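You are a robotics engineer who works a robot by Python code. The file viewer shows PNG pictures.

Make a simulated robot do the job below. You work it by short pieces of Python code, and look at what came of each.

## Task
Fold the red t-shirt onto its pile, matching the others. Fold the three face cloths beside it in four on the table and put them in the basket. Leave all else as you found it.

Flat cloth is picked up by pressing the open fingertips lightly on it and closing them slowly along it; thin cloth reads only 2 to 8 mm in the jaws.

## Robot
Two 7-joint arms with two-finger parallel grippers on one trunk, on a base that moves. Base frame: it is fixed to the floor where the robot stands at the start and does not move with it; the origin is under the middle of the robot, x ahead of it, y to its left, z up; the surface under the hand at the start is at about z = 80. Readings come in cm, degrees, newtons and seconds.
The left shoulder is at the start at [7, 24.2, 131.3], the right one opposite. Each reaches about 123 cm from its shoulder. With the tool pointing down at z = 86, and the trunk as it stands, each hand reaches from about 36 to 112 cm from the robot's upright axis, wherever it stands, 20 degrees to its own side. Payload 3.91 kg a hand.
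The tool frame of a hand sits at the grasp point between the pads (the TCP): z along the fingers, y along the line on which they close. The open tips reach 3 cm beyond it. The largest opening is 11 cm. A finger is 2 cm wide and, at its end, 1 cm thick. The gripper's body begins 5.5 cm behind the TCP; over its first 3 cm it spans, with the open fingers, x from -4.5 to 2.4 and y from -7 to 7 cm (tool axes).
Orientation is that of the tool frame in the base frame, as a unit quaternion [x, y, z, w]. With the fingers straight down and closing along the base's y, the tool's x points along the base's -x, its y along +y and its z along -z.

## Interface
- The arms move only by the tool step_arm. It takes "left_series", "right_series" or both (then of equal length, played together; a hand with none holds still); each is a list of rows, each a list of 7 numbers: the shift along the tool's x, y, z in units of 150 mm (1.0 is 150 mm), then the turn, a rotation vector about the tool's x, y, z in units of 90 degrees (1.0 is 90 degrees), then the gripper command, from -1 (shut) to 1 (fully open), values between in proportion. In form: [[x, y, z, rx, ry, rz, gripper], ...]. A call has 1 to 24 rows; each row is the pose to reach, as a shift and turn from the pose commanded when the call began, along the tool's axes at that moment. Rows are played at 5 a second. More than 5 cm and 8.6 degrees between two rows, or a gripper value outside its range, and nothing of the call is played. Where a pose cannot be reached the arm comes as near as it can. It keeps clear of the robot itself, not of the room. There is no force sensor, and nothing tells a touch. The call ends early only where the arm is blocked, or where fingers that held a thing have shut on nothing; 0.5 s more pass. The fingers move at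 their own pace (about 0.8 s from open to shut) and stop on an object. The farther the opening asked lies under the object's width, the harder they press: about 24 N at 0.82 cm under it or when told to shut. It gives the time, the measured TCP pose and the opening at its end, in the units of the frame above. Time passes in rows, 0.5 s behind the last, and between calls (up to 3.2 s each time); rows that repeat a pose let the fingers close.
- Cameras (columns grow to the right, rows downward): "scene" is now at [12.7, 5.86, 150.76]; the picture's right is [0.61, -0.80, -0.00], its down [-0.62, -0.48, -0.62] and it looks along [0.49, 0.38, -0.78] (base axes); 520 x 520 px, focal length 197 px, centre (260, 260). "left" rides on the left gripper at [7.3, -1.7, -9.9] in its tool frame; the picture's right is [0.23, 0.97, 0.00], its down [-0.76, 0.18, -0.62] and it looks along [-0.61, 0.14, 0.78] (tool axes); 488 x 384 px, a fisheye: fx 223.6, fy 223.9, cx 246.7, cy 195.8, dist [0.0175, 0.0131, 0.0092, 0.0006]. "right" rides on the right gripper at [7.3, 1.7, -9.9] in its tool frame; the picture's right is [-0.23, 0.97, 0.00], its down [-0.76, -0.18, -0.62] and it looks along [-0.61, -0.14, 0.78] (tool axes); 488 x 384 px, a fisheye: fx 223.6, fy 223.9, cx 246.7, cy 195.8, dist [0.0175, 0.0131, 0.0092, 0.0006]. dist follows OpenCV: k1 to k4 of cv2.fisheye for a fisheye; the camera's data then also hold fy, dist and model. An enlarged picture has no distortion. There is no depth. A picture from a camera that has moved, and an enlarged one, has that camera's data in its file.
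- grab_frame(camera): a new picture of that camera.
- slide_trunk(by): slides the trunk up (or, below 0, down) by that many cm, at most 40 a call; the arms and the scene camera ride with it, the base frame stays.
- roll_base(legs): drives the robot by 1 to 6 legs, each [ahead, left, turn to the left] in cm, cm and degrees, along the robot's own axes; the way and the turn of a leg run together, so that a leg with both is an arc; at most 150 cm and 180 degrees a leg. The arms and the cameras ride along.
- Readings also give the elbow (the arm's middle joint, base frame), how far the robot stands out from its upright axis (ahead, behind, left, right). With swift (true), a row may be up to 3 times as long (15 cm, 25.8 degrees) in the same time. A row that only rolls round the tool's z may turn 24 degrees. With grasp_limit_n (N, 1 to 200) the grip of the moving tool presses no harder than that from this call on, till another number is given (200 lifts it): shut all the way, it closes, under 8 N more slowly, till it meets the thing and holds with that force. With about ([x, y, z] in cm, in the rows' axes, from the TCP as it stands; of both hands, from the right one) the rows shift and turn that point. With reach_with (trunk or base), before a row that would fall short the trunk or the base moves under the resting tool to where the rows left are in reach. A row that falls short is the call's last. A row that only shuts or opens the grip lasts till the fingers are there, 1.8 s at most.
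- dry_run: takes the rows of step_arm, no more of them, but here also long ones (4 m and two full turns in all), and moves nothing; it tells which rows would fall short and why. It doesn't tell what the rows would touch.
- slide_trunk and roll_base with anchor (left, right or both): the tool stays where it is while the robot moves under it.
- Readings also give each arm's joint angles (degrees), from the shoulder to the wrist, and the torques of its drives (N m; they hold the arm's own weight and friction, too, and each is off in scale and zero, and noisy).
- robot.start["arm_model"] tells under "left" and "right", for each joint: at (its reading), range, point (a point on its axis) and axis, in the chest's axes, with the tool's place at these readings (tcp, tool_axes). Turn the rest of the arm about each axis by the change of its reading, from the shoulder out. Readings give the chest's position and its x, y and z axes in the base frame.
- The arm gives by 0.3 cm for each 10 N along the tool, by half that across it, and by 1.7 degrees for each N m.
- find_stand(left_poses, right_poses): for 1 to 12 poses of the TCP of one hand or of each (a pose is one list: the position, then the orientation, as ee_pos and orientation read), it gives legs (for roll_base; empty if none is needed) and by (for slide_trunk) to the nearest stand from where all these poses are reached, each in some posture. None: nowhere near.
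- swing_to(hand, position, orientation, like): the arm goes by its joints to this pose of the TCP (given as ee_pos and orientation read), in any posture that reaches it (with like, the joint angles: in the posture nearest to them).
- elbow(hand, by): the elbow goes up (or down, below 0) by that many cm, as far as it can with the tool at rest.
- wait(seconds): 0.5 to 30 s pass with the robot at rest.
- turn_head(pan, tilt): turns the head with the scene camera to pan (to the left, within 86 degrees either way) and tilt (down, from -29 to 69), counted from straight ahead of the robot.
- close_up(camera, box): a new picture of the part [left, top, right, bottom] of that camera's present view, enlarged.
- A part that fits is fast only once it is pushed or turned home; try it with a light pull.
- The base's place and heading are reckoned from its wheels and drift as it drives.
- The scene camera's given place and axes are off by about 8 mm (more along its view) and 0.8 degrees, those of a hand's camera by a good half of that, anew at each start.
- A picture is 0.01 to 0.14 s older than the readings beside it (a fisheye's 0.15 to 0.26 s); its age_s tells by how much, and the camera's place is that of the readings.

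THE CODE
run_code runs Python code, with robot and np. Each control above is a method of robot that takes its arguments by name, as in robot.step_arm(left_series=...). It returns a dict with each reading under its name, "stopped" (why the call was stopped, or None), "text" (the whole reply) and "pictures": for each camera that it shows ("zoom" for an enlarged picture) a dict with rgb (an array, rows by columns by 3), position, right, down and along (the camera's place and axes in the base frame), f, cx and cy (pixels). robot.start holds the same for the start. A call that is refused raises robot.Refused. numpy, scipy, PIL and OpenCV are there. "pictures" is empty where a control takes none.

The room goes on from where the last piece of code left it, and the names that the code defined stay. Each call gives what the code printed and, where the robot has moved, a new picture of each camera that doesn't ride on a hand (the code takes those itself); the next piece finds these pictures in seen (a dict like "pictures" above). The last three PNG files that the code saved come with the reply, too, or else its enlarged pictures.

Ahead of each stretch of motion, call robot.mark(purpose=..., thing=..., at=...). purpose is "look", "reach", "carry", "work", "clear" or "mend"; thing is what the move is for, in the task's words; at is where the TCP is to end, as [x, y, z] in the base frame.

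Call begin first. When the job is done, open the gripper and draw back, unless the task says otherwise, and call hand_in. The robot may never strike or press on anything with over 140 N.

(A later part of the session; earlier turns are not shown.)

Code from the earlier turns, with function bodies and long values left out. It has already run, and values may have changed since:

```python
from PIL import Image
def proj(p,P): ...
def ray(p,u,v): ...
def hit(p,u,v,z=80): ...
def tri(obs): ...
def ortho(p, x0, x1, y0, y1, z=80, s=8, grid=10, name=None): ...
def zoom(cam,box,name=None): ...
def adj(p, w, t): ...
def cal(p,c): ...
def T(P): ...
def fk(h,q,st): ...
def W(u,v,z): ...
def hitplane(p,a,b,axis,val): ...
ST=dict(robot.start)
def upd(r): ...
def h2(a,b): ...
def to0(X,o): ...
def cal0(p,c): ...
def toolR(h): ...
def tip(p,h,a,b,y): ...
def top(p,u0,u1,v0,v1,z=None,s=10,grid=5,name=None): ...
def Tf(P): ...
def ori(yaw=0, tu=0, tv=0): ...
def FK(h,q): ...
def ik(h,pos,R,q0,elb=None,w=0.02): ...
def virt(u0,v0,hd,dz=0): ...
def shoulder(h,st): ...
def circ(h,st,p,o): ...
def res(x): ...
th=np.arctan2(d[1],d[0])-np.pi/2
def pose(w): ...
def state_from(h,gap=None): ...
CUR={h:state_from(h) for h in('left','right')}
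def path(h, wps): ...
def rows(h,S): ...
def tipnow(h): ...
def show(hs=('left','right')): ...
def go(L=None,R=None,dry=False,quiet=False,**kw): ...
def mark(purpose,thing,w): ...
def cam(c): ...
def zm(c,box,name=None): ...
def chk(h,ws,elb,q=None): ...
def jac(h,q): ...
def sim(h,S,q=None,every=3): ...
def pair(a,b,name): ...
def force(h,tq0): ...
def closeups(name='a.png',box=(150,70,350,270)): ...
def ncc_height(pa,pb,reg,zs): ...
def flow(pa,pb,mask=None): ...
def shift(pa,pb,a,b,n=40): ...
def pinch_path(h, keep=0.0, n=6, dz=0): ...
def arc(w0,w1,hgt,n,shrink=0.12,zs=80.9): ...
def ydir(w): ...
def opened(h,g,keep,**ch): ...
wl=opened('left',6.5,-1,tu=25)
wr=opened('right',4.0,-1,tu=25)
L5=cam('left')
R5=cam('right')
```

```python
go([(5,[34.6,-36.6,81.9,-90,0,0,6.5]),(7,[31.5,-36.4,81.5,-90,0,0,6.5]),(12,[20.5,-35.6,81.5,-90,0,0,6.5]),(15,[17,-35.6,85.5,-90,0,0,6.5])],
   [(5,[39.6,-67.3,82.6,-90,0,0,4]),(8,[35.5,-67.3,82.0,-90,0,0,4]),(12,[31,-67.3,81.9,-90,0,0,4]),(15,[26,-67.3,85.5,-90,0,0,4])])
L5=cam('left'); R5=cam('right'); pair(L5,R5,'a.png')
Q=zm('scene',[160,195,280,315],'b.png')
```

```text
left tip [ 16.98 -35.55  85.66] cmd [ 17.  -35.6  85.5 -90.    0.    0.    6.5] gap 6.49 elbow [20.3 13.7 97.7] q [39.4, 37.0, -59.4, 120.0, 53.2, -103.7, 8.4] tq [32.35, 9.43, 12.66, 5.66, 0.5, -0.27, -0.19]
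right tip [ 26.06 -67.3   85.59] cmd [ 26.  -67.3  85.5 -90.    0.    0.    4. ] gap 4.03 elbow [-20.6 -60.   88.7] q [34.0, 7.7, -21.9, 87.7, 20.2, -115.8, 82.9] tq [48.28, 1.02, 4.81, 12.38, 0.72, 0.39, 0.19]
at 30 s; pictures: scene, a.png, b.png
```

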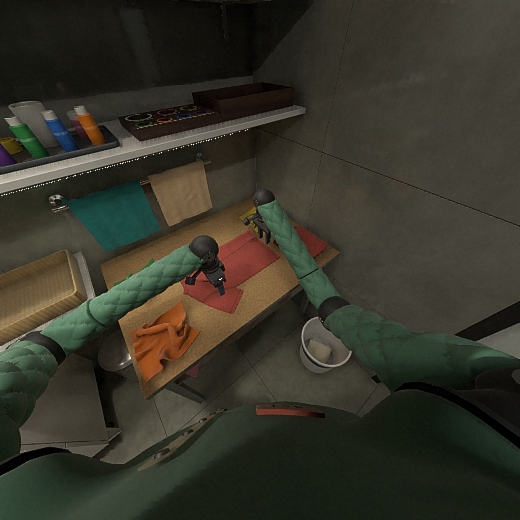

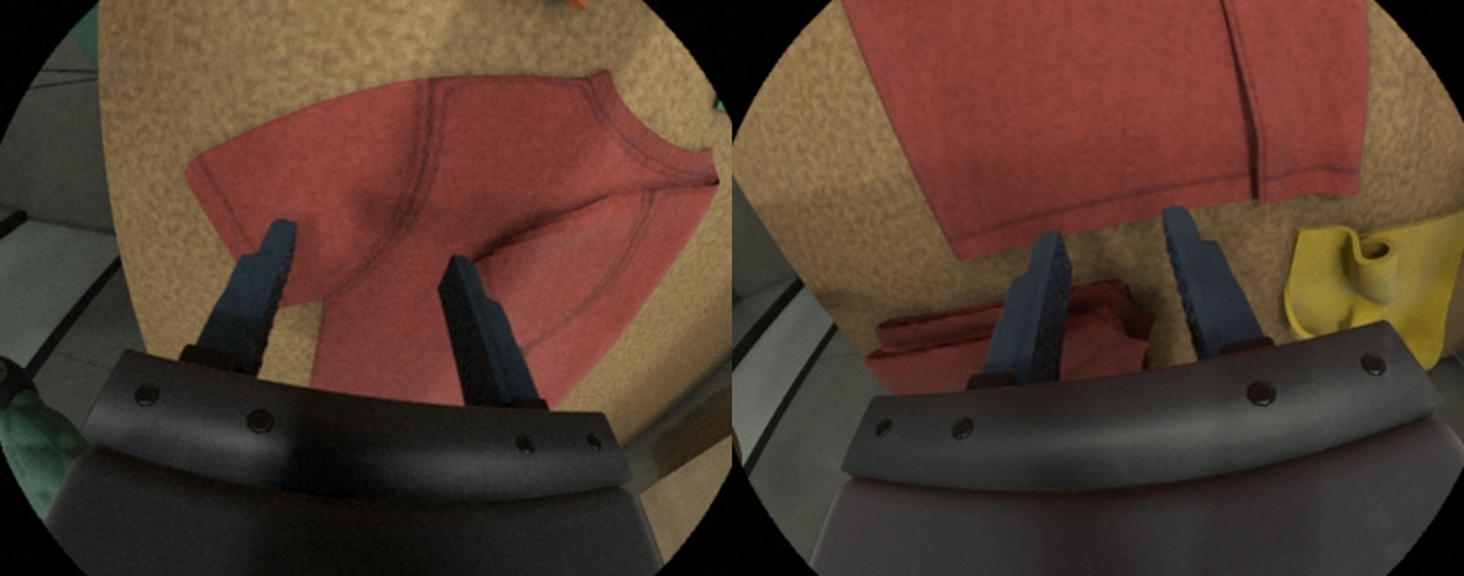

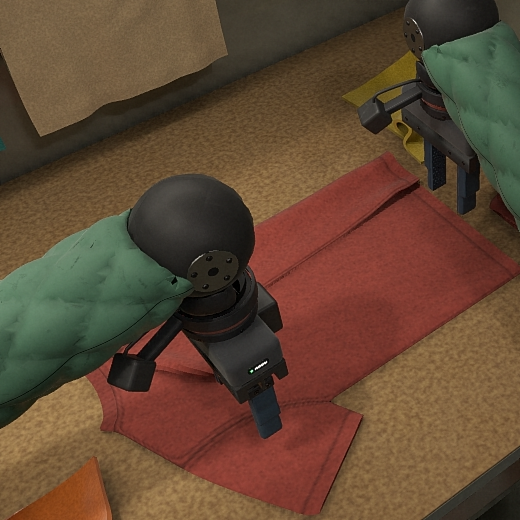

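```python
Image.fromarray(np.hstack([top(L5,2,44,-48,-20,z=81.1,s=18,grid=2),top(R5,2,44,-76,-52,z=81.1,s=18,grid=2)])).save('a.png')
top(Q,0,50,-75,-18,z=81.3,s=14,name='b.png')
wl=[10.6,-36.8,80.5,-90,0,0,3.5]; wr=[18.1,-67.4,80.7,-90,0,0,3]
ql=sim('left',path('left',[(6,wl)])); qr=sim('right',path('right',[(6,wr)]))
AL=arc([12.15,-36.8,80.5,-90,0,0,0],[33.5,-36.8,82.5,-90,-35,0,0],8.8,16); AR=arc([19.4,-67.4,80.7,-90,0,0,0],[26.8,-67.4,82.3,-90,-35,0,0],2.8,16)
sim('left',AL,ql,every=4); sim('right',AR,qr,every=4);
```

```text
3 [  37.   36.  -61.  121.   51. -103.   10.] err 0.0 elbow [18.9 13.5 96.4]
   6 [  35.   35.  -63.  121.   48. -102.   12.] err 0.0 elbow [17.5 12.8 94.7]
   3 [  31.   12.  -26.   92.   25. -115.   87.] err 0.0 elbow [-25.1 -62.7  87.4]
   6 [  27.   15.  -25.   96.   25. -114.   87.] err 0.0 elbow [-29.3 -62.7  85.6]
   4 [  39.   36.  -57.  118.   61. -104.    8.] err 0.0 elbow [19.8 12.8 97.2]
   8 [  43.   36.  -50.  109.   75. -107.    1.] err 0.0 elbow [22.  12.1 99.8]
   12 [  44.   35.  -49.   94.   81. -107.  -11.] err 0.0 elbow [22.4 10.3 99.9]
   16 [  44.   32.  -49.   82.   84. -108.  -18.] err 0.0 elbow [22.1  8.1 99.1]
   4 [  38.   20.  -39.   90.   40. -115.   97.] err 0.0 elbow [-25.5 -70.3  92.2]
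   8 [  52.   23.  -56.   80.   57. -115.  105.] err 0.0 elbow [-19.9 -75.3 100.9]
   12 [  61.   19.  -70.   68.   68. -115.  105.] err 0.0 elbow [-13.9 -74.9 106.8]
   16 [  66.   15.  -80.   58.   76. -115.  102.] err 0.0 elbow [ -9.7 -73.  110.1]
at 30 s; pictures: a.png, b.png
```

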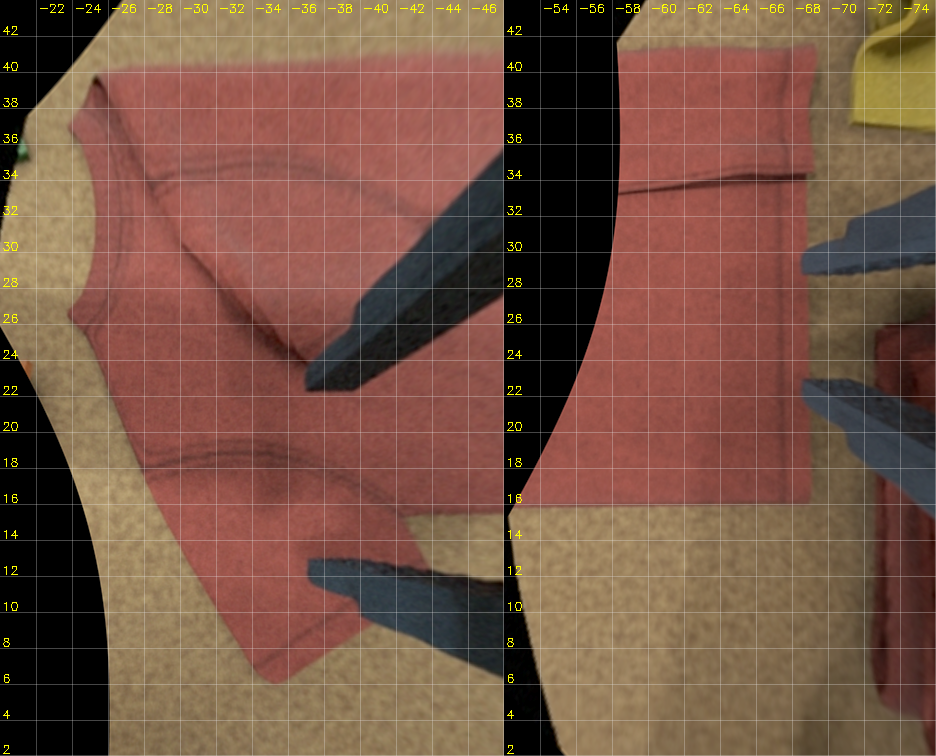

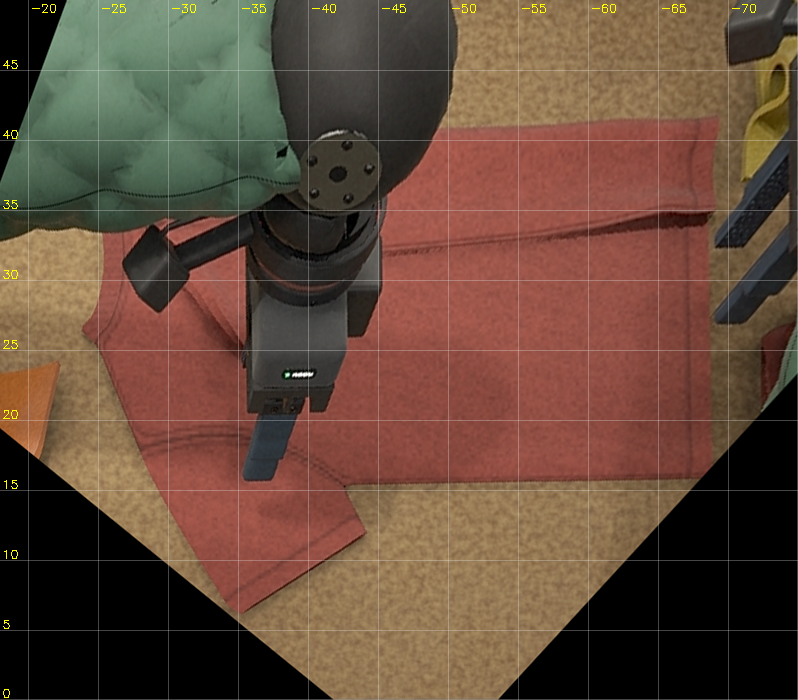

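```python
wl=[8.8,-35.5,80.5,-90,0,0,3.0]; wr=[18.2,-67.4,80.7,-90,0,0,3]
mark('reach','red t-shirt, near sleeve and hem corner',wl)
go([(4,[9.1,-35.5,82.8,-90,0,0,3.0]),(7,wl)],[(4,[18.5,-67.4,82.8,-90,0,0,3]),(7,wr)])
closeups();
```

```text
left tip [  8.76 -35.45  80.89] cmd [  8.8 -35.5  80.5 -90.    0.    0.    3. ] gap 2.98 elbow [18.8 13.3 95.9] q [37.6, 35.9, -67.8, 123.2, 48.2, -100.5, 15.9] tq [28.0, 6.79, 8.75, 5.57, 0.64, 0.01, -0.19]
right tip [ 18.16 -67.48  80.89] cmd [ 18.2 -67.4  80.7 -90.    0.    0.    3. ] gap 3.04 elbow [-30.5 -67.1  88.3] q [29.7, 20.4, -31.2, 95.9, 32.8, -109.9, 92.4] tq [40.14, 6.94, 6.97, 9.94, 0.78, 0.39, 0.17]
at 32 s; pictures: scene, a.png
```

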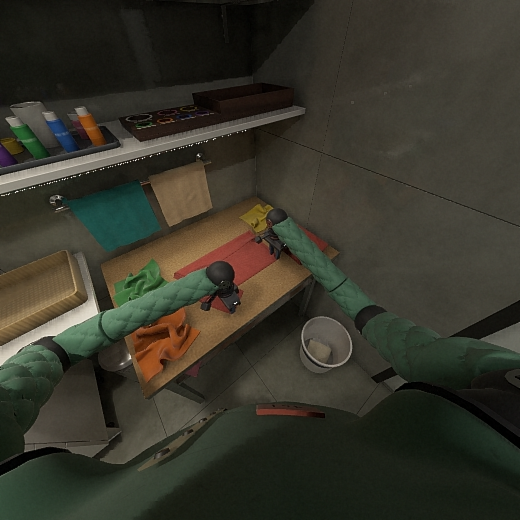

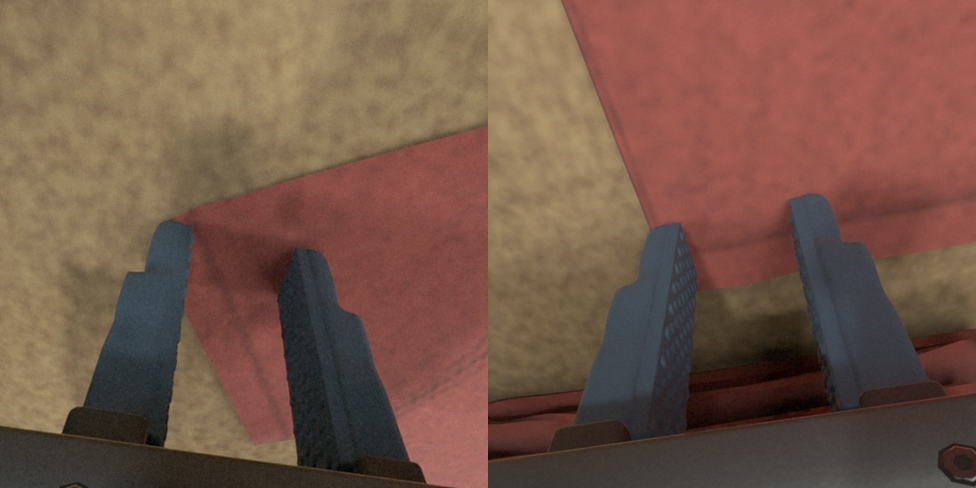

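```python
mark('work','red t-shirt, near side',[34.4,-35.5,82.6,-90,-35,0])
go(pinch_path('left',+1),pinch_path('right',+1))
closeups();
AL=arc(CUR['left'],[34.5,-35.6,82.7,-90,-35,0,0],10,16); AR=arc(CUR['right'],[26.6,-67.4,82.3,-90,-35,0,0],2.6,16)
go(AL,AR,dry=True)
```

```text
left tip [ 10.   -35.53  80.9 ] cmd [ 10.1 -35.5  80.5 -90.    0.    0.    0. ] gap 0.0 elbow [19.1 13.5 96.3] q [38.0, 36.2, -67.3, 122.2, 49.2, -100.0, 14.6] tq [28.48, 9.58, 9.72, 4.46, 0.18, -0.56, -0.13]
right tip [ 19.4  -67.48  80.9 ] cmd [ 19.5 -67.4  80.7 -90.    0.    0.    0. ] gap 0.53 elbow [-29.1 -67.   88.6] q [30.9, 19.4, -31.5, 93.9, 32.7, -110.1, 92.2] tq [41.97, 6.36, 7.2, 10.11, 0.71, 1.0, 0.26]
left max step 3.0 cm 2.6 deg, rows 16
right max step 0.9 cm 2.6 deg, rows 16
every row is in reach
at 39 s; pictures: scene, a.png
```

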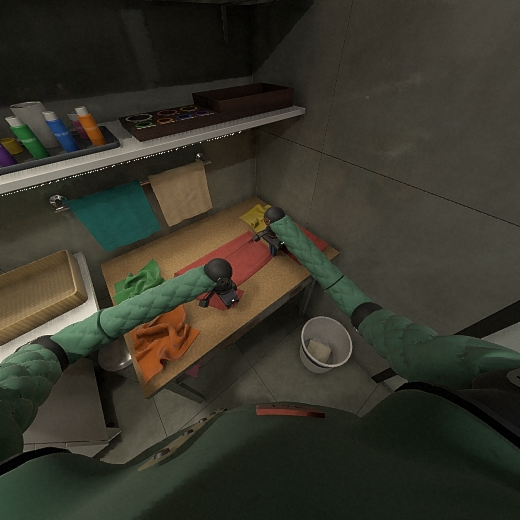

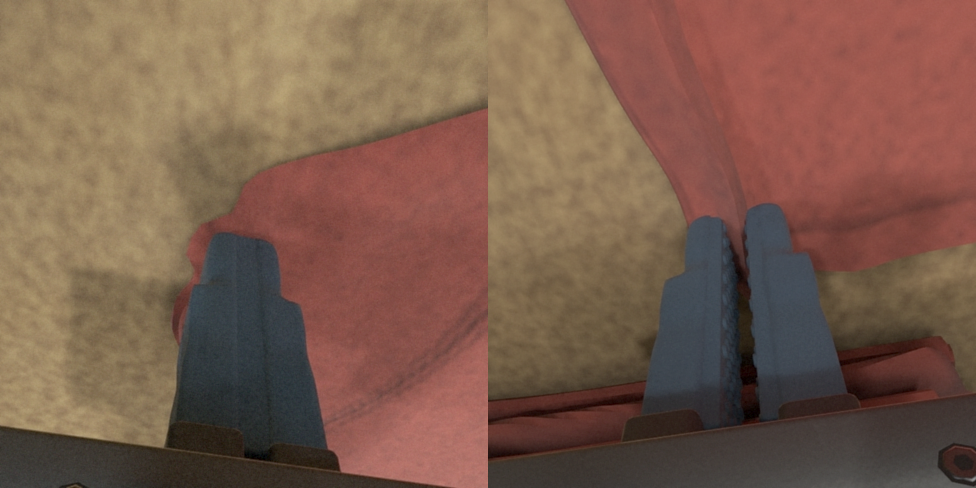

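```python
mark('mend','red t-shirt, near sleeve',[10.3,-36,80.6,-90,0,0])
go([(2,[10.1,-35.6,82.5,-90,0,0,0]),(5,[10.3,-36,83,-90,0,0,4.5])])
a,b=closeups();
top(a,2,20,-46,-28,z=81.1,s=35,grid=2,name='b.png');
```

```text
left tip [ 10.29 -35.92  83.11] cmd [ 10.3 -36.   83.  -90.    0.    0.    4.5] gap 4.49 elbow [19.8 12.9 96.8] q [39.2, 35.9, -66.3, 123.2, 50.6, -101.8, 15.3] tq [31.92, 8.1, 11.84, 6.7, 0.47, -0.43, -0.1]
at 41 s; pictures: scene, a.png, b.png
```

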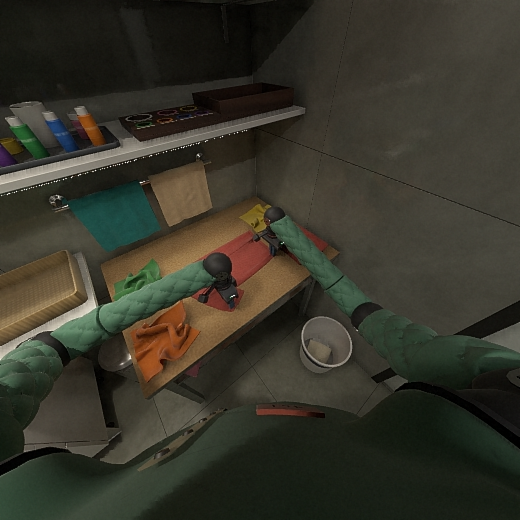

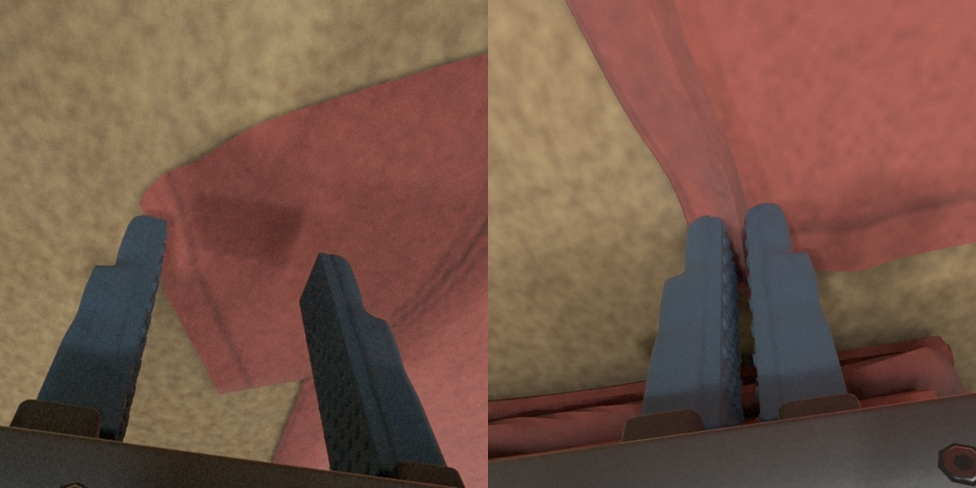

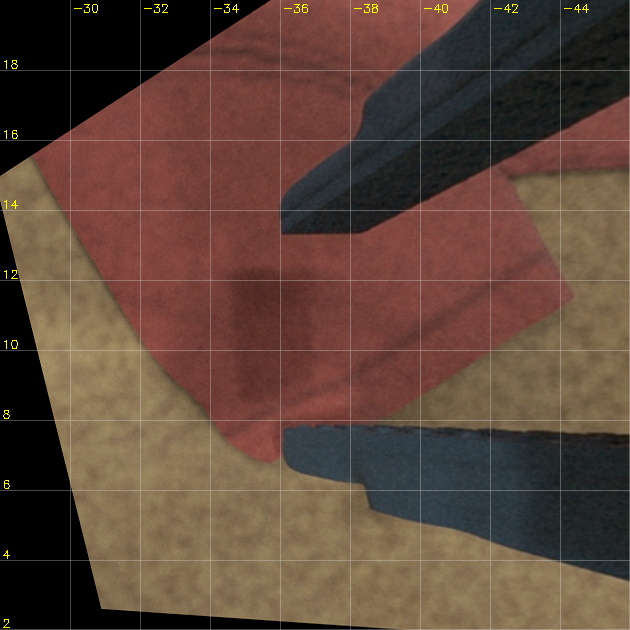

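```python
S=path('left',[(2,[10.9,-35.9,81.6,-90,0,0,5]),(4,[10.9,-35.9,80.55,-90,0,0,5])])
sv=CUR['left'].copy(); CUR['left']=S[-1].copy(); P=pinch_path('left',+1,n=8); CUR['left']=sv
go(np.vstack([S,S[-1:],P]))
closeups();
```

```text
left tip [ 13.04 -35.85  80.89] cmd [ 13.2  -35.9   80.55 -90.     0.     0.     0.  ] gap 0.36 elbow [19.7 13.8 97.1] q [38.9, 36.9, -66.0, 119.7, 50.6, -98.7, 11.5] tq [29.93, 11.58, 10.76, 2.74, -0.29, -0.55, -0.17]
at 44 s; pictures: scene, a.png
```

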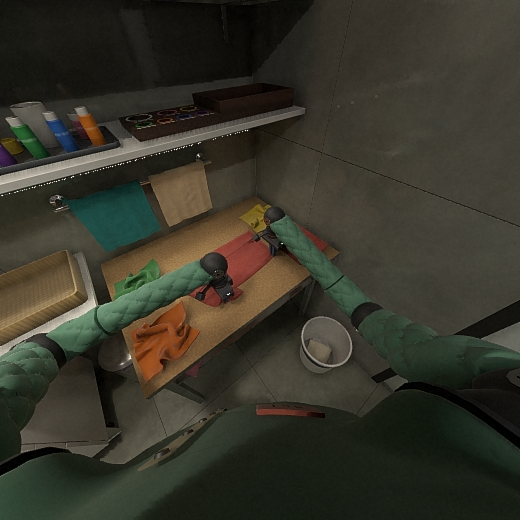

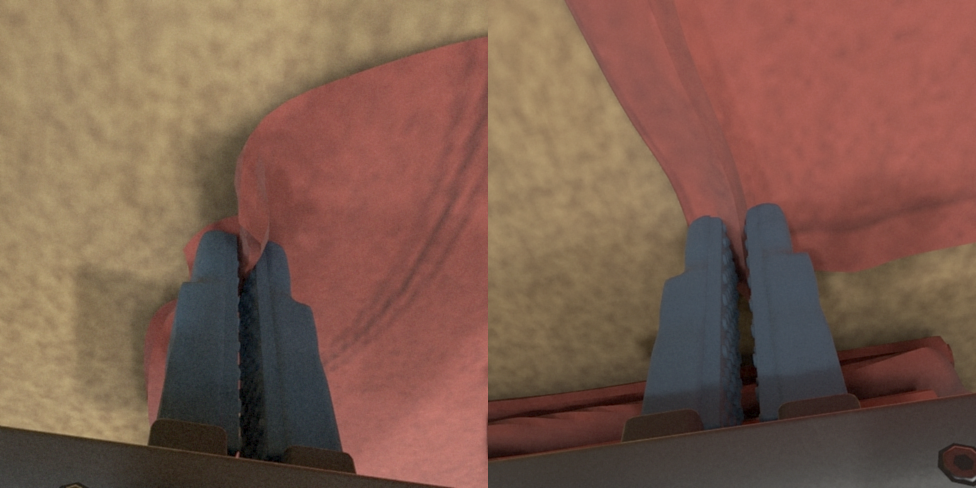

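```python
mark('work','red t-shirt, near side',[31.5,-35.8,82.7,-90,-35,0])
AL=arc(CUR['left'],[31.5,-35.8,82.7,-90,-35,0,0],7.6,15); AR=arc(CUR['right'],[26.4,-67.4,82.3,-90,-35,0,0],2.6,15)
go(AL,AR)
L5=cam('left'); R5=cam('right'); pair(L5,R5,'a.png')
Q=zm('scene',[160,195,300,335],'b.png')
top(Q,0,50,-75,-18,z=81.3,s=14,name='c.png');
```

```text
left tip [ 31.54 -35.73  82.85] cmd [ 31.5 -35.8  82.7 -90.  -35.    0.    0. ] gap 0.36 elbow [ 23.8  11.1 101.6] q [46.6, 36.2, -56.6, 87.5, 89.3, -101.9, -14.7] tq [41.53, 11.41, 14.18, 4.98, 1.05, -0.49, -0.17]
right tip [ 26.4  -67.39  82.29] cmd [ 26.4 -67.4  82.3 -90.  -35.    0.    0. ] gap 0.49 elbow [-11.3 -73.5 109.4] q [64.5, 17.3, -77.7, 61.0, 73.6, -115.6, 102.8] tq [60.65, 2.31, 12.05, 4.55, 0.69, -0.02, 0.22]
at 48 s; pictures: scene, a.png, b.png, c.png
```

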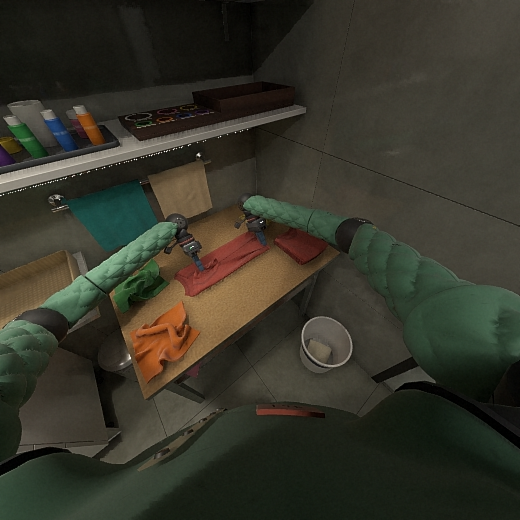

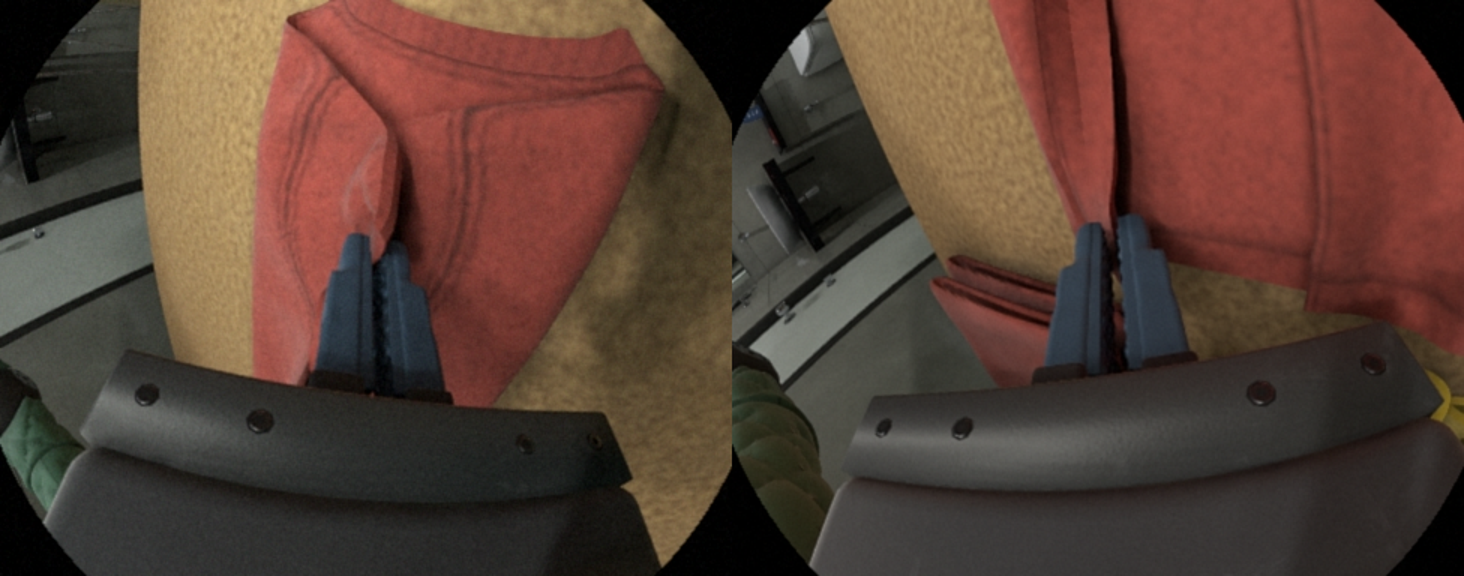

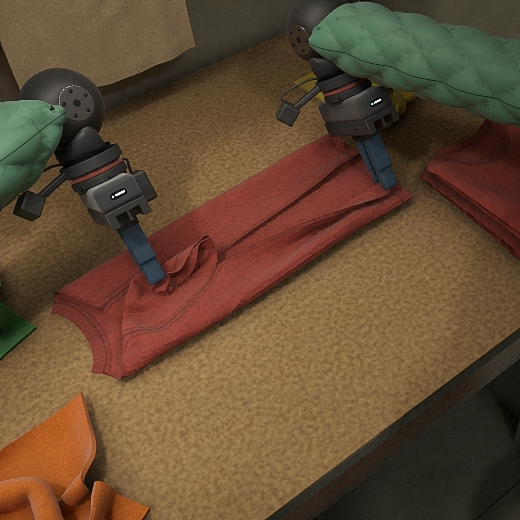

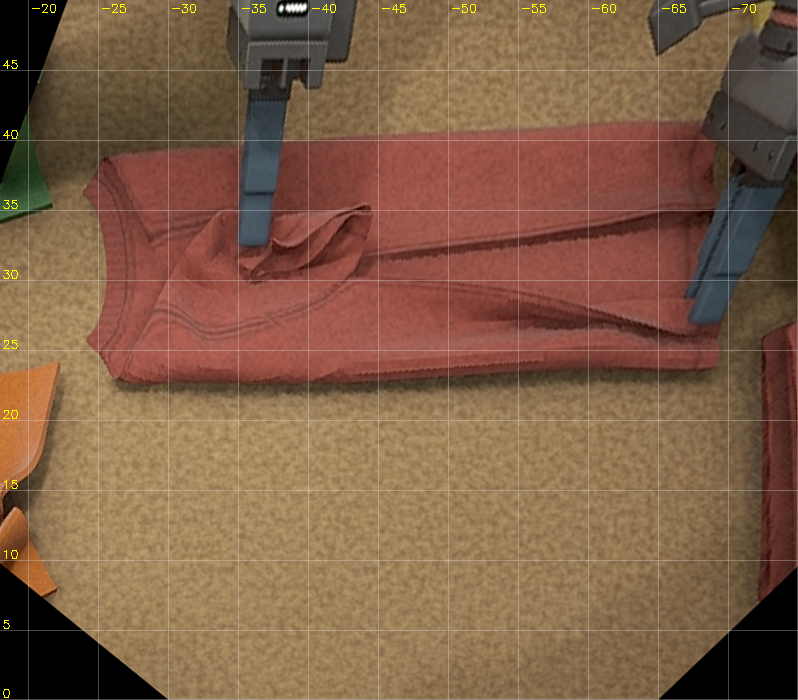

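```python
def byfinger(u,v,z,yaw,tu,tv,g,side):
    w=np.array([u,v,z,yaw,tu,tv,g],float); w[:3]-=side*ydir(w)*g/2; return w
CUR0={h:CUR[h].copy() for h in CUR}
Lw=[(4,byfinger(31.3,-35.8,82.8,-90,-18,0,5.0,+1)),(8,byfinger(27.0,-36.2,82.6,-90,4,0,5.5,-1)),(10,byfinger(29.5,-36.2,82.05,-90,8,0,5.5,-1)),(15,byfinger(38.5,-35.6,82.0,-90,8,0,5.5,-1)),(18,byfinger(40.5,-35,86,-90,8,0,5.5,-1))]
Rw=[(4,byfinger(26.3,-67.4,82.4,-90,-18,0,3.6,+1)),(8,byfinger(22.8,-67.2,82.7,-90,4,0,3.6,-1)),(11,byfinger(26,-67.2,82.05,-90,8,0,3.6,-1)),(15,byfinger(30.3,-67.2,81.9,-90,8,0,3.6,-1)),(18,byfinger(31,-66,86,-90,8,0,3.6,-1))]
go(Lw,Rw,dry=True); sim('left',path('left',Lw),every=6); sim('right',path('right',Rw),every=6)
mark('work','red t-shirt, smooth the near flap',Lw[-1][1])
go(Lw,Rw)
L5=cam('left'); R5=cam('right'); pair(L5,R5,'a.png')
Q=zm('scene',[160,195,300,335],'b.png')
top(Q,10,50,-75,-18,z=81.3,s=14,name='c.png');
```

```text
left max step 2.1 cm 6.4 deg, rows 18
right max step 2.0 cm 6.6 deg, rows 18
every row is in reach
   6 [ 47.  41. -62. 105.  65. -95.  -4.] err 0.0 elbow [ 24.1  14.3 103.3]
   12 [ 49.  41. -65. 103.  52. -91.  -5.] err 0.0 elbow [ 24.9  14.2 104.6]
   18 [ 53.  42. -63.  97.  56. -91. -12.] err 0.0 elbow [ 26.4  14.  107.3]
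   6 [ 59.  30. -72.  85.  65. -95. 111.] err 0.0 elbow [-21.6 -81.  107.1]
   12 [ 57.  30. -70.  86.  59. -82. 111.] err 0.0 elbow [-22.6 -80.7 105.9]
   18 [ 61.  27. -70.  83.  60. -85. 110.] err 0.0 elbow [-18.8 -79.4 107.6]
left tip [ 43.34 -34.85  86.5 ] cmd [ 43.22 -35.    86.38 -90.     8.     0.     5.5 ] gap 5.39 elbow [ 26.5  14.  107.3] q [53.6, 41.6, -63.5, 96.6, 55.7, -91.2, -11.5] tq [42.35, 10.56, 15.47, 3.3, 0.25, -0.42, -0.15]
right tip [ 32.76 -65.93  86.22] cmd [ 32.78 -66.    86.25 -90.     8.     0.     3.6 ] gap 3.64 elbow [-18.9 -80.3 110.7] q [64.2, 28.2, -75.4, 83.1, 64.0, -81.1, 111.5] tq [56.47, 4.82, 15.22, 4.85, 0.63, 0.54, 0.24]
at 52 s; pictures: scene, a.png, b.png, c.png
```

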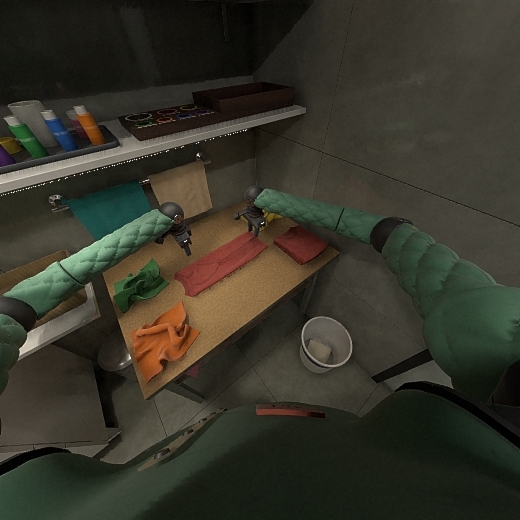

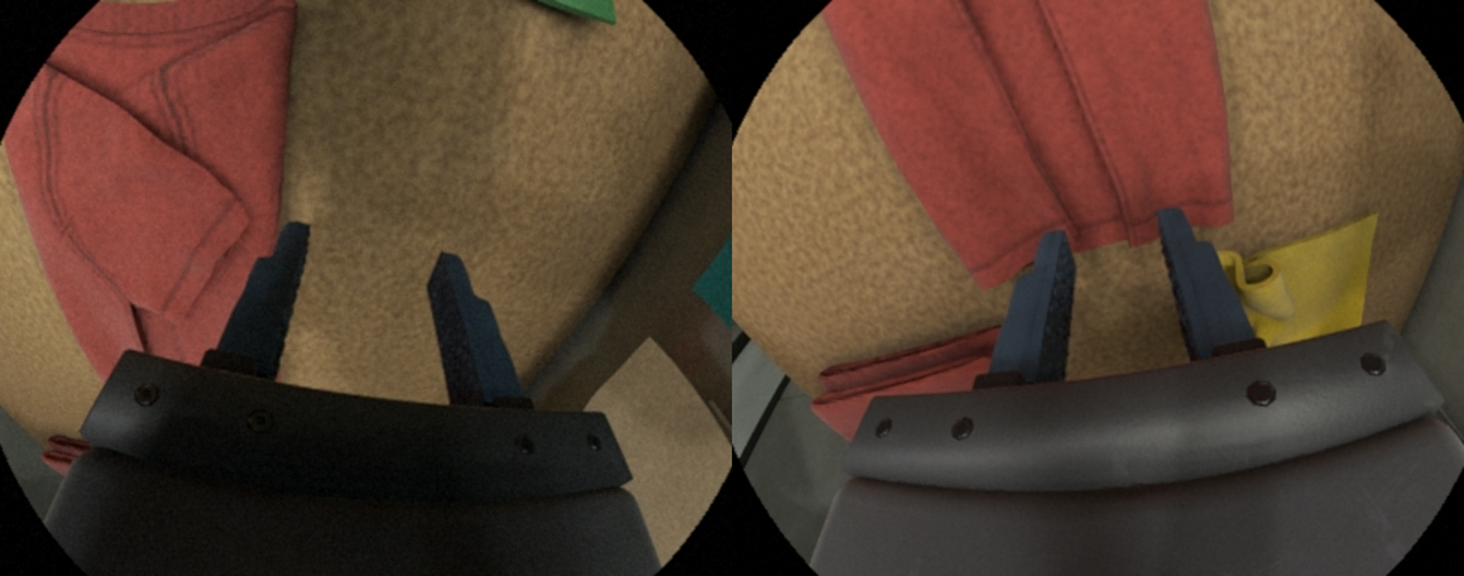

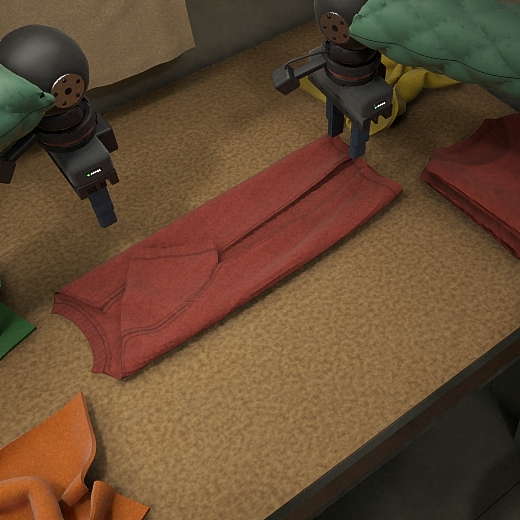

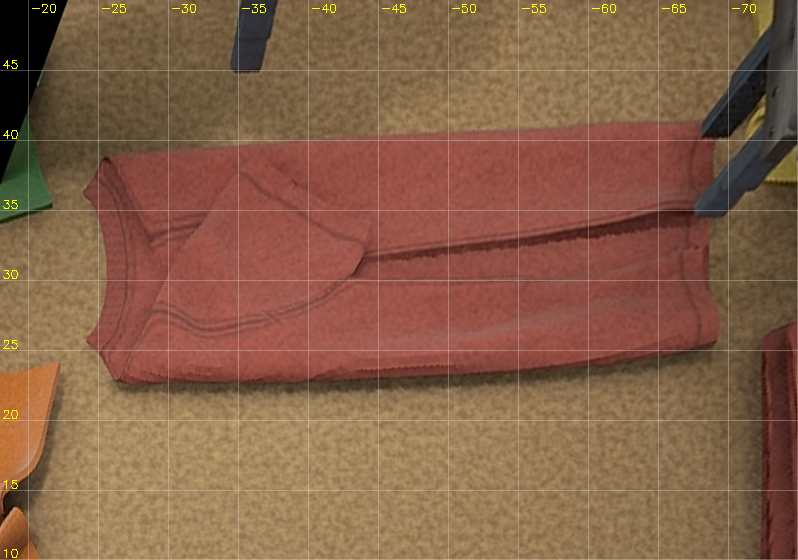

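```python
wl=[39.7,-65.7,84,-177,-5,0,4.0]; wr=[26.8,-66.0,84,3,5,0,4.0]
Lw=[(8,[42,-54,87,-142,0,0,4.5]),(15,wl)]; Rw=[(8,[28,-65.5,87,-38,6,0,4]),(15,wr)]
go(Lw,Rw,dry=True); ql=sim('left',path('left',Lw),every=5); qr=sim('right',path('right',Rw),every=5)
AL=arc([39.7,-63.9,80.6,-177,-5,0,0],[38.0,-30.3,83,-177,-5,-40,0],13,20); AR=arc([26.8,-64.2,80.8,3,5,0,0],[25.1,-30.6,83,3,5,-40,0],13,20)
ql=sim('left',AL,ql,every=5); qr=sim('right',AR,qr,every=5)
```

```text
left max step 2.7 cm 7.3 deg, rows 15
right max step 0.8 cm 6.8 deg, rows 15
every row is in reach
   5 [ 61.  30. -69.  83.  62. -91. -46.] err 0.0 elbow [ 28.4   1.6 109. ]
   10 [ 65.  19. -72.  69.  67. -90. -76.] err 0.0 elbow [ 27.7  -9.2 110.7]
   15 [  67.    9.  -74.   53.   70.  -87. -104.] err 0.0 elbow [ 24.6 -18.6 111.3]
   5 [ 66.  31. -80.  89.  67. -81.  82.] err 0.0 elbow [-20.8 -83.  112.4]
   10 [ 68.  33. -83.  90.  69. -80.  52.] err 0.0 elbow [-21.8 -84.2 114. ]
   15 [ 69.  34. -87.  89.  70. -77.  23.] err 0.0 elbow [-21.9 -84.4 114.4]
   5 [  64.   22.  -70.   73.   71.  -84. -100.] err 0.0 elbow [ 28.   -6.9 110.2]
   10 [ 60.  38. -63.  93.  76. -79. -98.] err 0.0 elbow [ 28.6   9.1 110.3]
   15 [  47.   52.  -58.  102.   80.  -63. -107.] err 0.0 elbow [ 23.7  23.6 108.6]
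   20 [  37.   56.  -56.  101.   86.  -49. -118.] err 0.0 elbow [ 19.7  29.2 107.1]
   5 [ 73.  30. -89.  96.  64. -85.  34.] err 0.0 elbow [-18.1 -82.9 116.4]
   10 [ 78.  20. -92. 103.  61. -99.  49.] err 0.0 elbow [ -9.9 -77.6 119.6]
   15 [  75.    6.  -99.   98.   55. -108.   59.] err 0.0 elbow [ -2.1 -67.4 116.8]
   20 [  72.   -2. -106.   91.   51. -111.   63.] err 0.0 elbow [  0.7 -59.9 113.3]
at 52 s; pictures: scene
```

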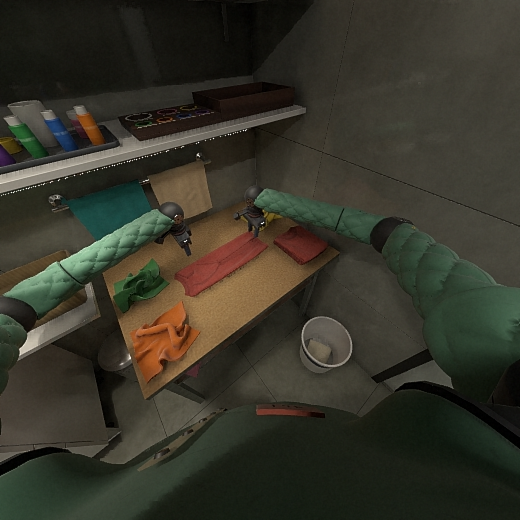

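```python
mark('reach','red t-shirt, hem corners',[39.7,-65.7,80.7,-177,-5,0])
go(Lw,Rw)
L5=cam('left'); R5=cam('right'); pair(L5,R5,'a.png')
Image.fromarray(np.hstack([top(L5,22,46,-76,-56,z=81.3,s=25,grid=2),top(R5,22,46,-76,-56,z=81.3,s=25,grid=2)])).save('b.png')
```

```text
left tip [ 39.69 -65.68  84.18] cmd [  39.7  -65.7   84.  -177.    -5.     0.     4. ] gap 4.1 elbow [ 24.6 -17.6 110.9] q [66.7, 9.4, -73.7, 56.4, 68.7, -87.6, -101.8] tq [54.75, -1.8, 12.62, 3.38, 0.49, -0.37, -0.09]
right tip [ 26.73 -66.1   83.92] cmd [ 26.8 -66.   84.    3.    5.    0.    4. ] gap 3.93 elbow [-21.9 -83.7 114.6] q [69.1, 33.5, -86.7, 89.6, 69.9, -76.9, 23.5] tq [54.41, 5.56, 15.68, 3.12, 0.52, 0.44, 0.24]
at 56 s; pictures: scene, a.png, b.png
```

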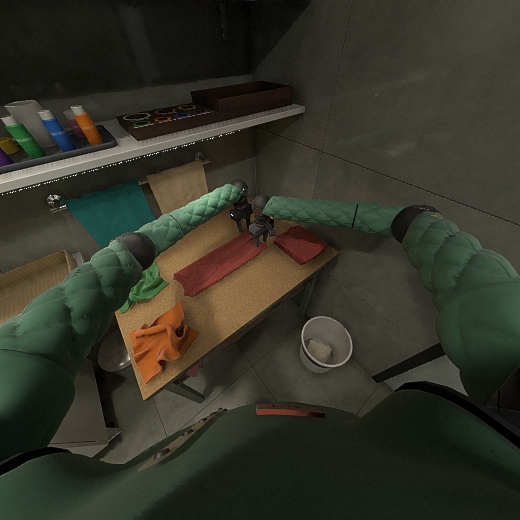

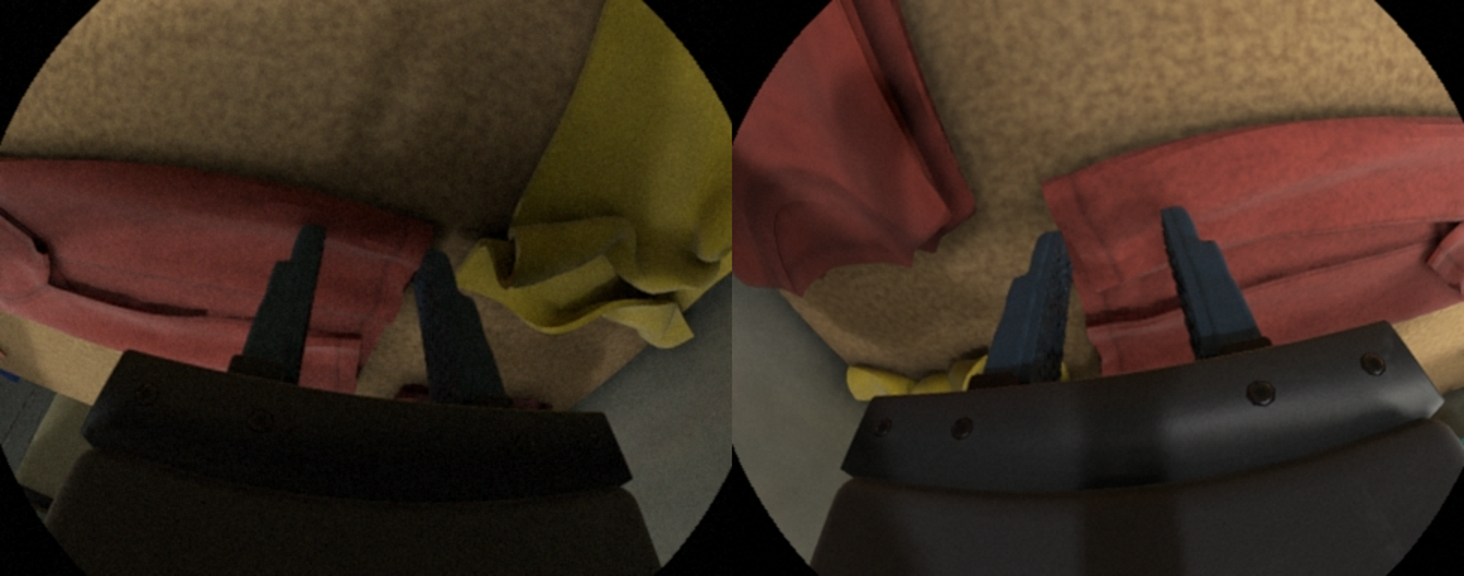

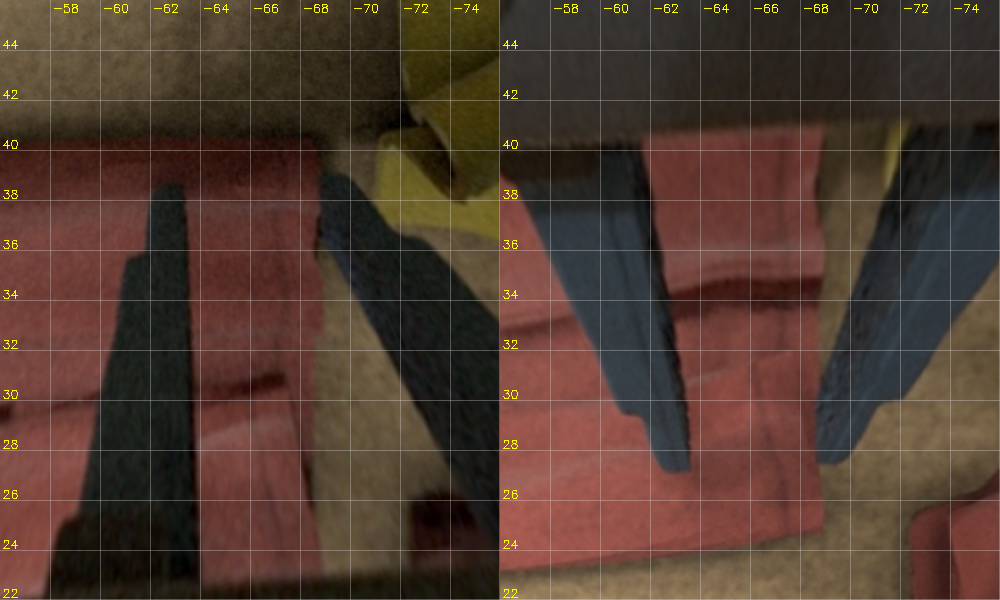

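```python
def press_pinch(h,w,keep,nd=5,n=7):
    w=np.array(w,float); up=w.copy(); up[2]+=1.0
    S=path(h,[(nd-2,up),(nd,w)]); sv=CUR[h].copy(); CUR[h]=w.copy(); P=pinch_path(h,keep,n=n); CUR[h]=sv
    return np.vstack([S,S[-1:],P])
wl=[39.2,-65.4,80.65,-177,-5,0,4.2]; wr=[26.6,-65.3,80.8,3,5,0,4.2]
print(ydir(wl),ydir(wr))
go(press_pinch('left',wl,-1),press_pinch('right',wr,+1))
closeups();
```

```text
[ 0.0521368  -0.99862953 -0.00456138] [-0.0521368   0.99862953 -0.00456138]
left tip [ 39.06 -63.55  81.08] cmd [  39.1   -63.5    80.66 -177.     -5.      0.      0.  ] gap 0.65 elbow [ 24.8 -15.4 109.2] q [64.7, 11.5, -74.9, 58.8, 68.2, -85.6, -101.5] tq [47.93, 0.9, 9.48, 1.21, 0.31, -1.06, -0.13]
right tip [ 26.51 -63.66  81.19] cmd [ 26.5  -63.4   80.79   3.     5.     0.     0.  ] gap 0.75 elbow [-21.1 -82.7 113.2] q [67.5, 32.1, -88.1, 89.6, 67.8, -75.2, 25.6] tq [44.28, 2.19, 10.1, 4.45, 1.72, 0.87, 0.27]
at 64 s; pictures: scene, a.png
```

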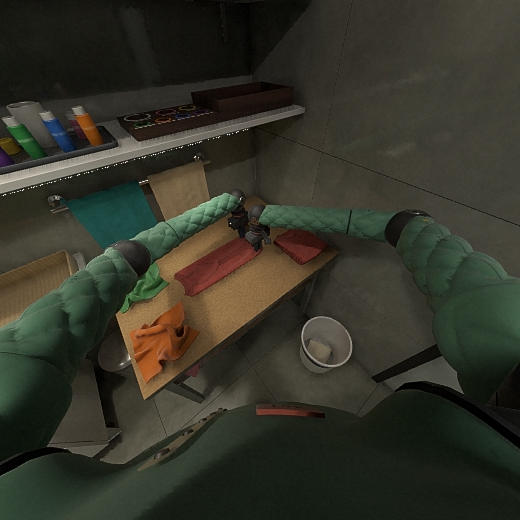

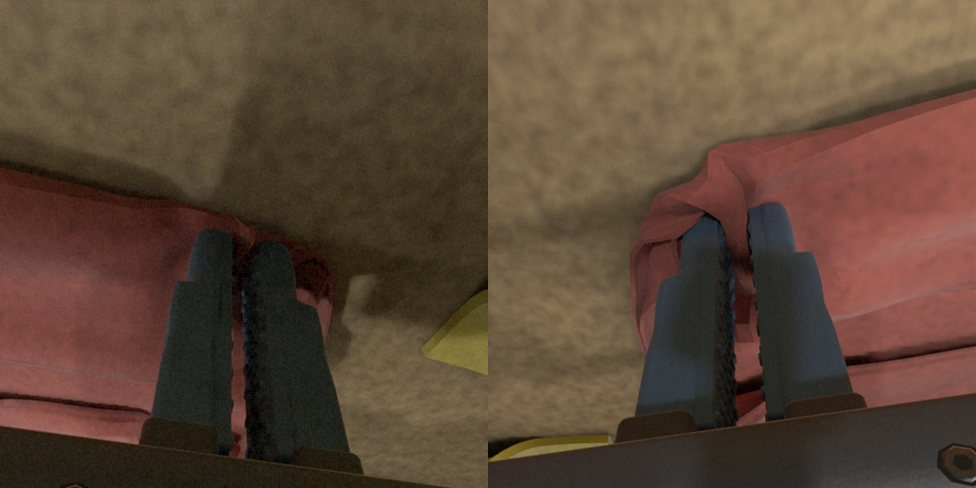

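```python
AL=arc(CUR['left'],[37.3,-30.4,83.2,-177,-5,-40,0],12.5,20); AR=arc(CUR['right'],[24.8,-30.4,83.2,3,5,-40,0],12.5,20)
mark('work','red t-shirt, fold in half',AL[-1])
go(AL,AR,dry=True)
go(AL[:10],AR[:10])
pair(cam('left'),cam('right'),'a.png')
Q=zm('scene',[160,195,300,335],'b.png')
```

```text
left max step 3.2 cm 2.4 deg, rows 20
right max step 3.2 cm 2.4 deg, rows 20
every row is in reach
left tip [ 38.24 -46.67  94.71] cmd [  38.2   -46.95   94.55 -177.     -5.    -20.      0.  ] gap 0.24 elbow [ 28.5   9.6 109.8] q [59.1, 37.9, -63.3, 96.2, 74.0, -79.0, -95.6] tq [45.43, 7.12, 16.0, 2.51, 0.46, -0.01, -0.09]
right tip [ 25.64 -46.72  94.58] cmd [ 25.65 -46.9   94.55   3.     5.   -20.     0.  ] gap 0.41 elbow [ -9.8 -76.9 119.5] q [77.1, 19.7, -92.5, 103.3, 60.0, -99.1, 49.5] tq [53.32, 1.54, 16.3, 1.81, 0.41, 0.27, 0.18]
at 70 s; pictures: scene, a.png, b.png
```

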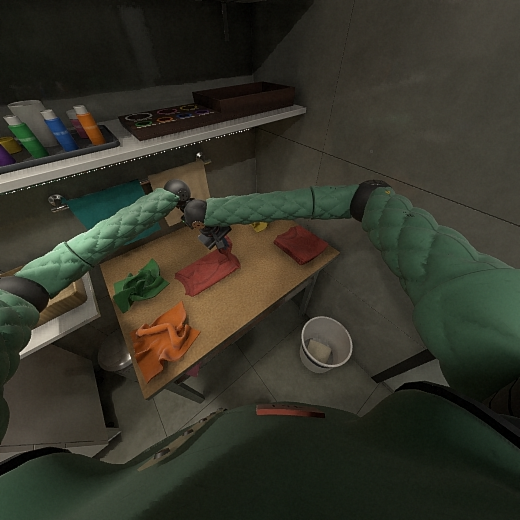

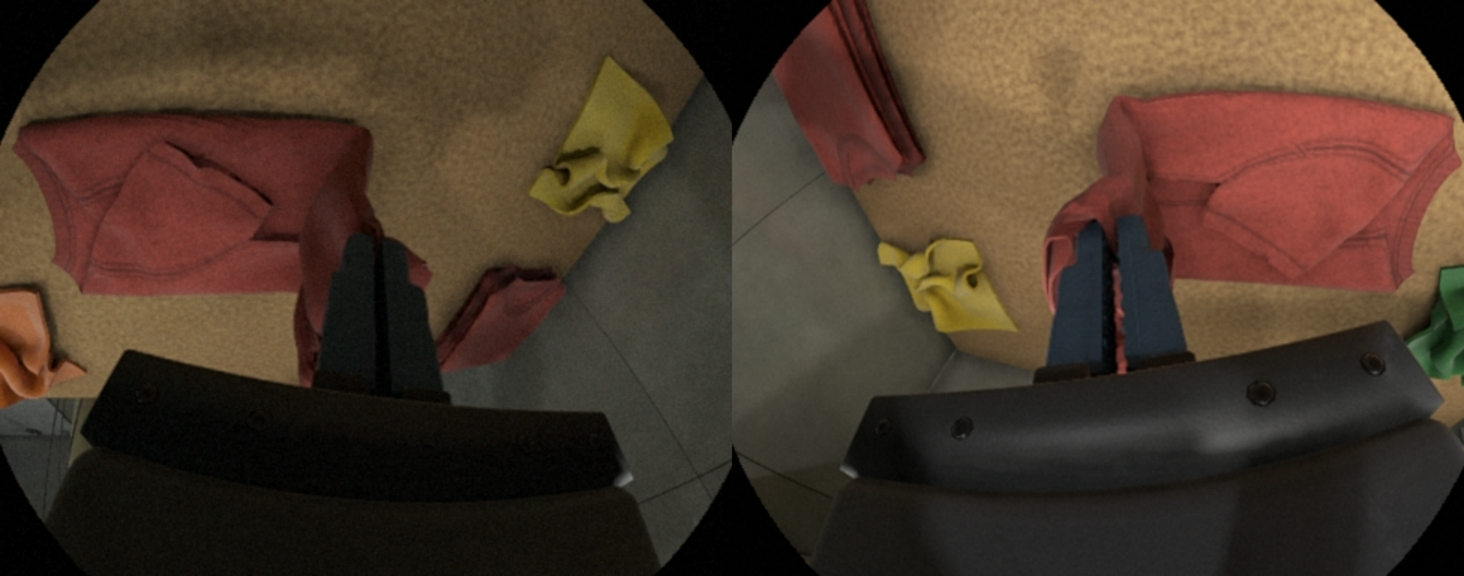

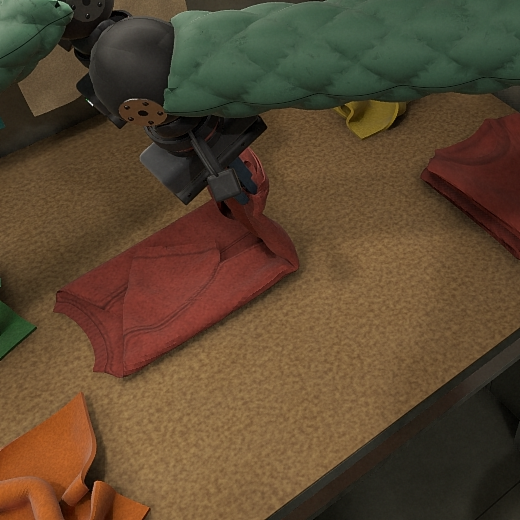

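```python
go(AL[10:],AR[10:])
L5=cam('left'); R5=cam('right'); pair(L5,R5,'a.png')
Q=zm('scene',[160,215,280,335],'b.png')
Image.fromarray(np.hstack([top(L5,18,46,-52,-20,z=82,s=20,grid=2),top(R5,18,46,-52,-20,z=82,s=20,grid=2)])).save('c.png')
```

```text
left tip [ 37.34 -30.25  83.35] cmd [  37.3  -30.4   83.2 -177.    -5.   -40.     0. ] gap 0.24 elbow [ 19.8  29.6 106.9] q [37.7, 56.4, -56.4, 104.6, 82.2, -48.9, -113.9] tq [31.96, 21.49, 15.31, 3.76, 0.61, 0.22, -0.12]
right tip [ 24.8  -30.34  83.22] cmd [ 24.8 -30.4  83.2   3.    5.  -40.    0. ] gap 0.41 elbow [  2.9 -58.6 119.7] q [79.0, -4.3, -113.7, 91.8, 59.2, -104.1, 68.5] tq [49.77, -1.9, 14.59, 1.03, 0.32, -0.08, 0.19]
at 79 s; pictures: scene, a.png, b.png, c.png
```

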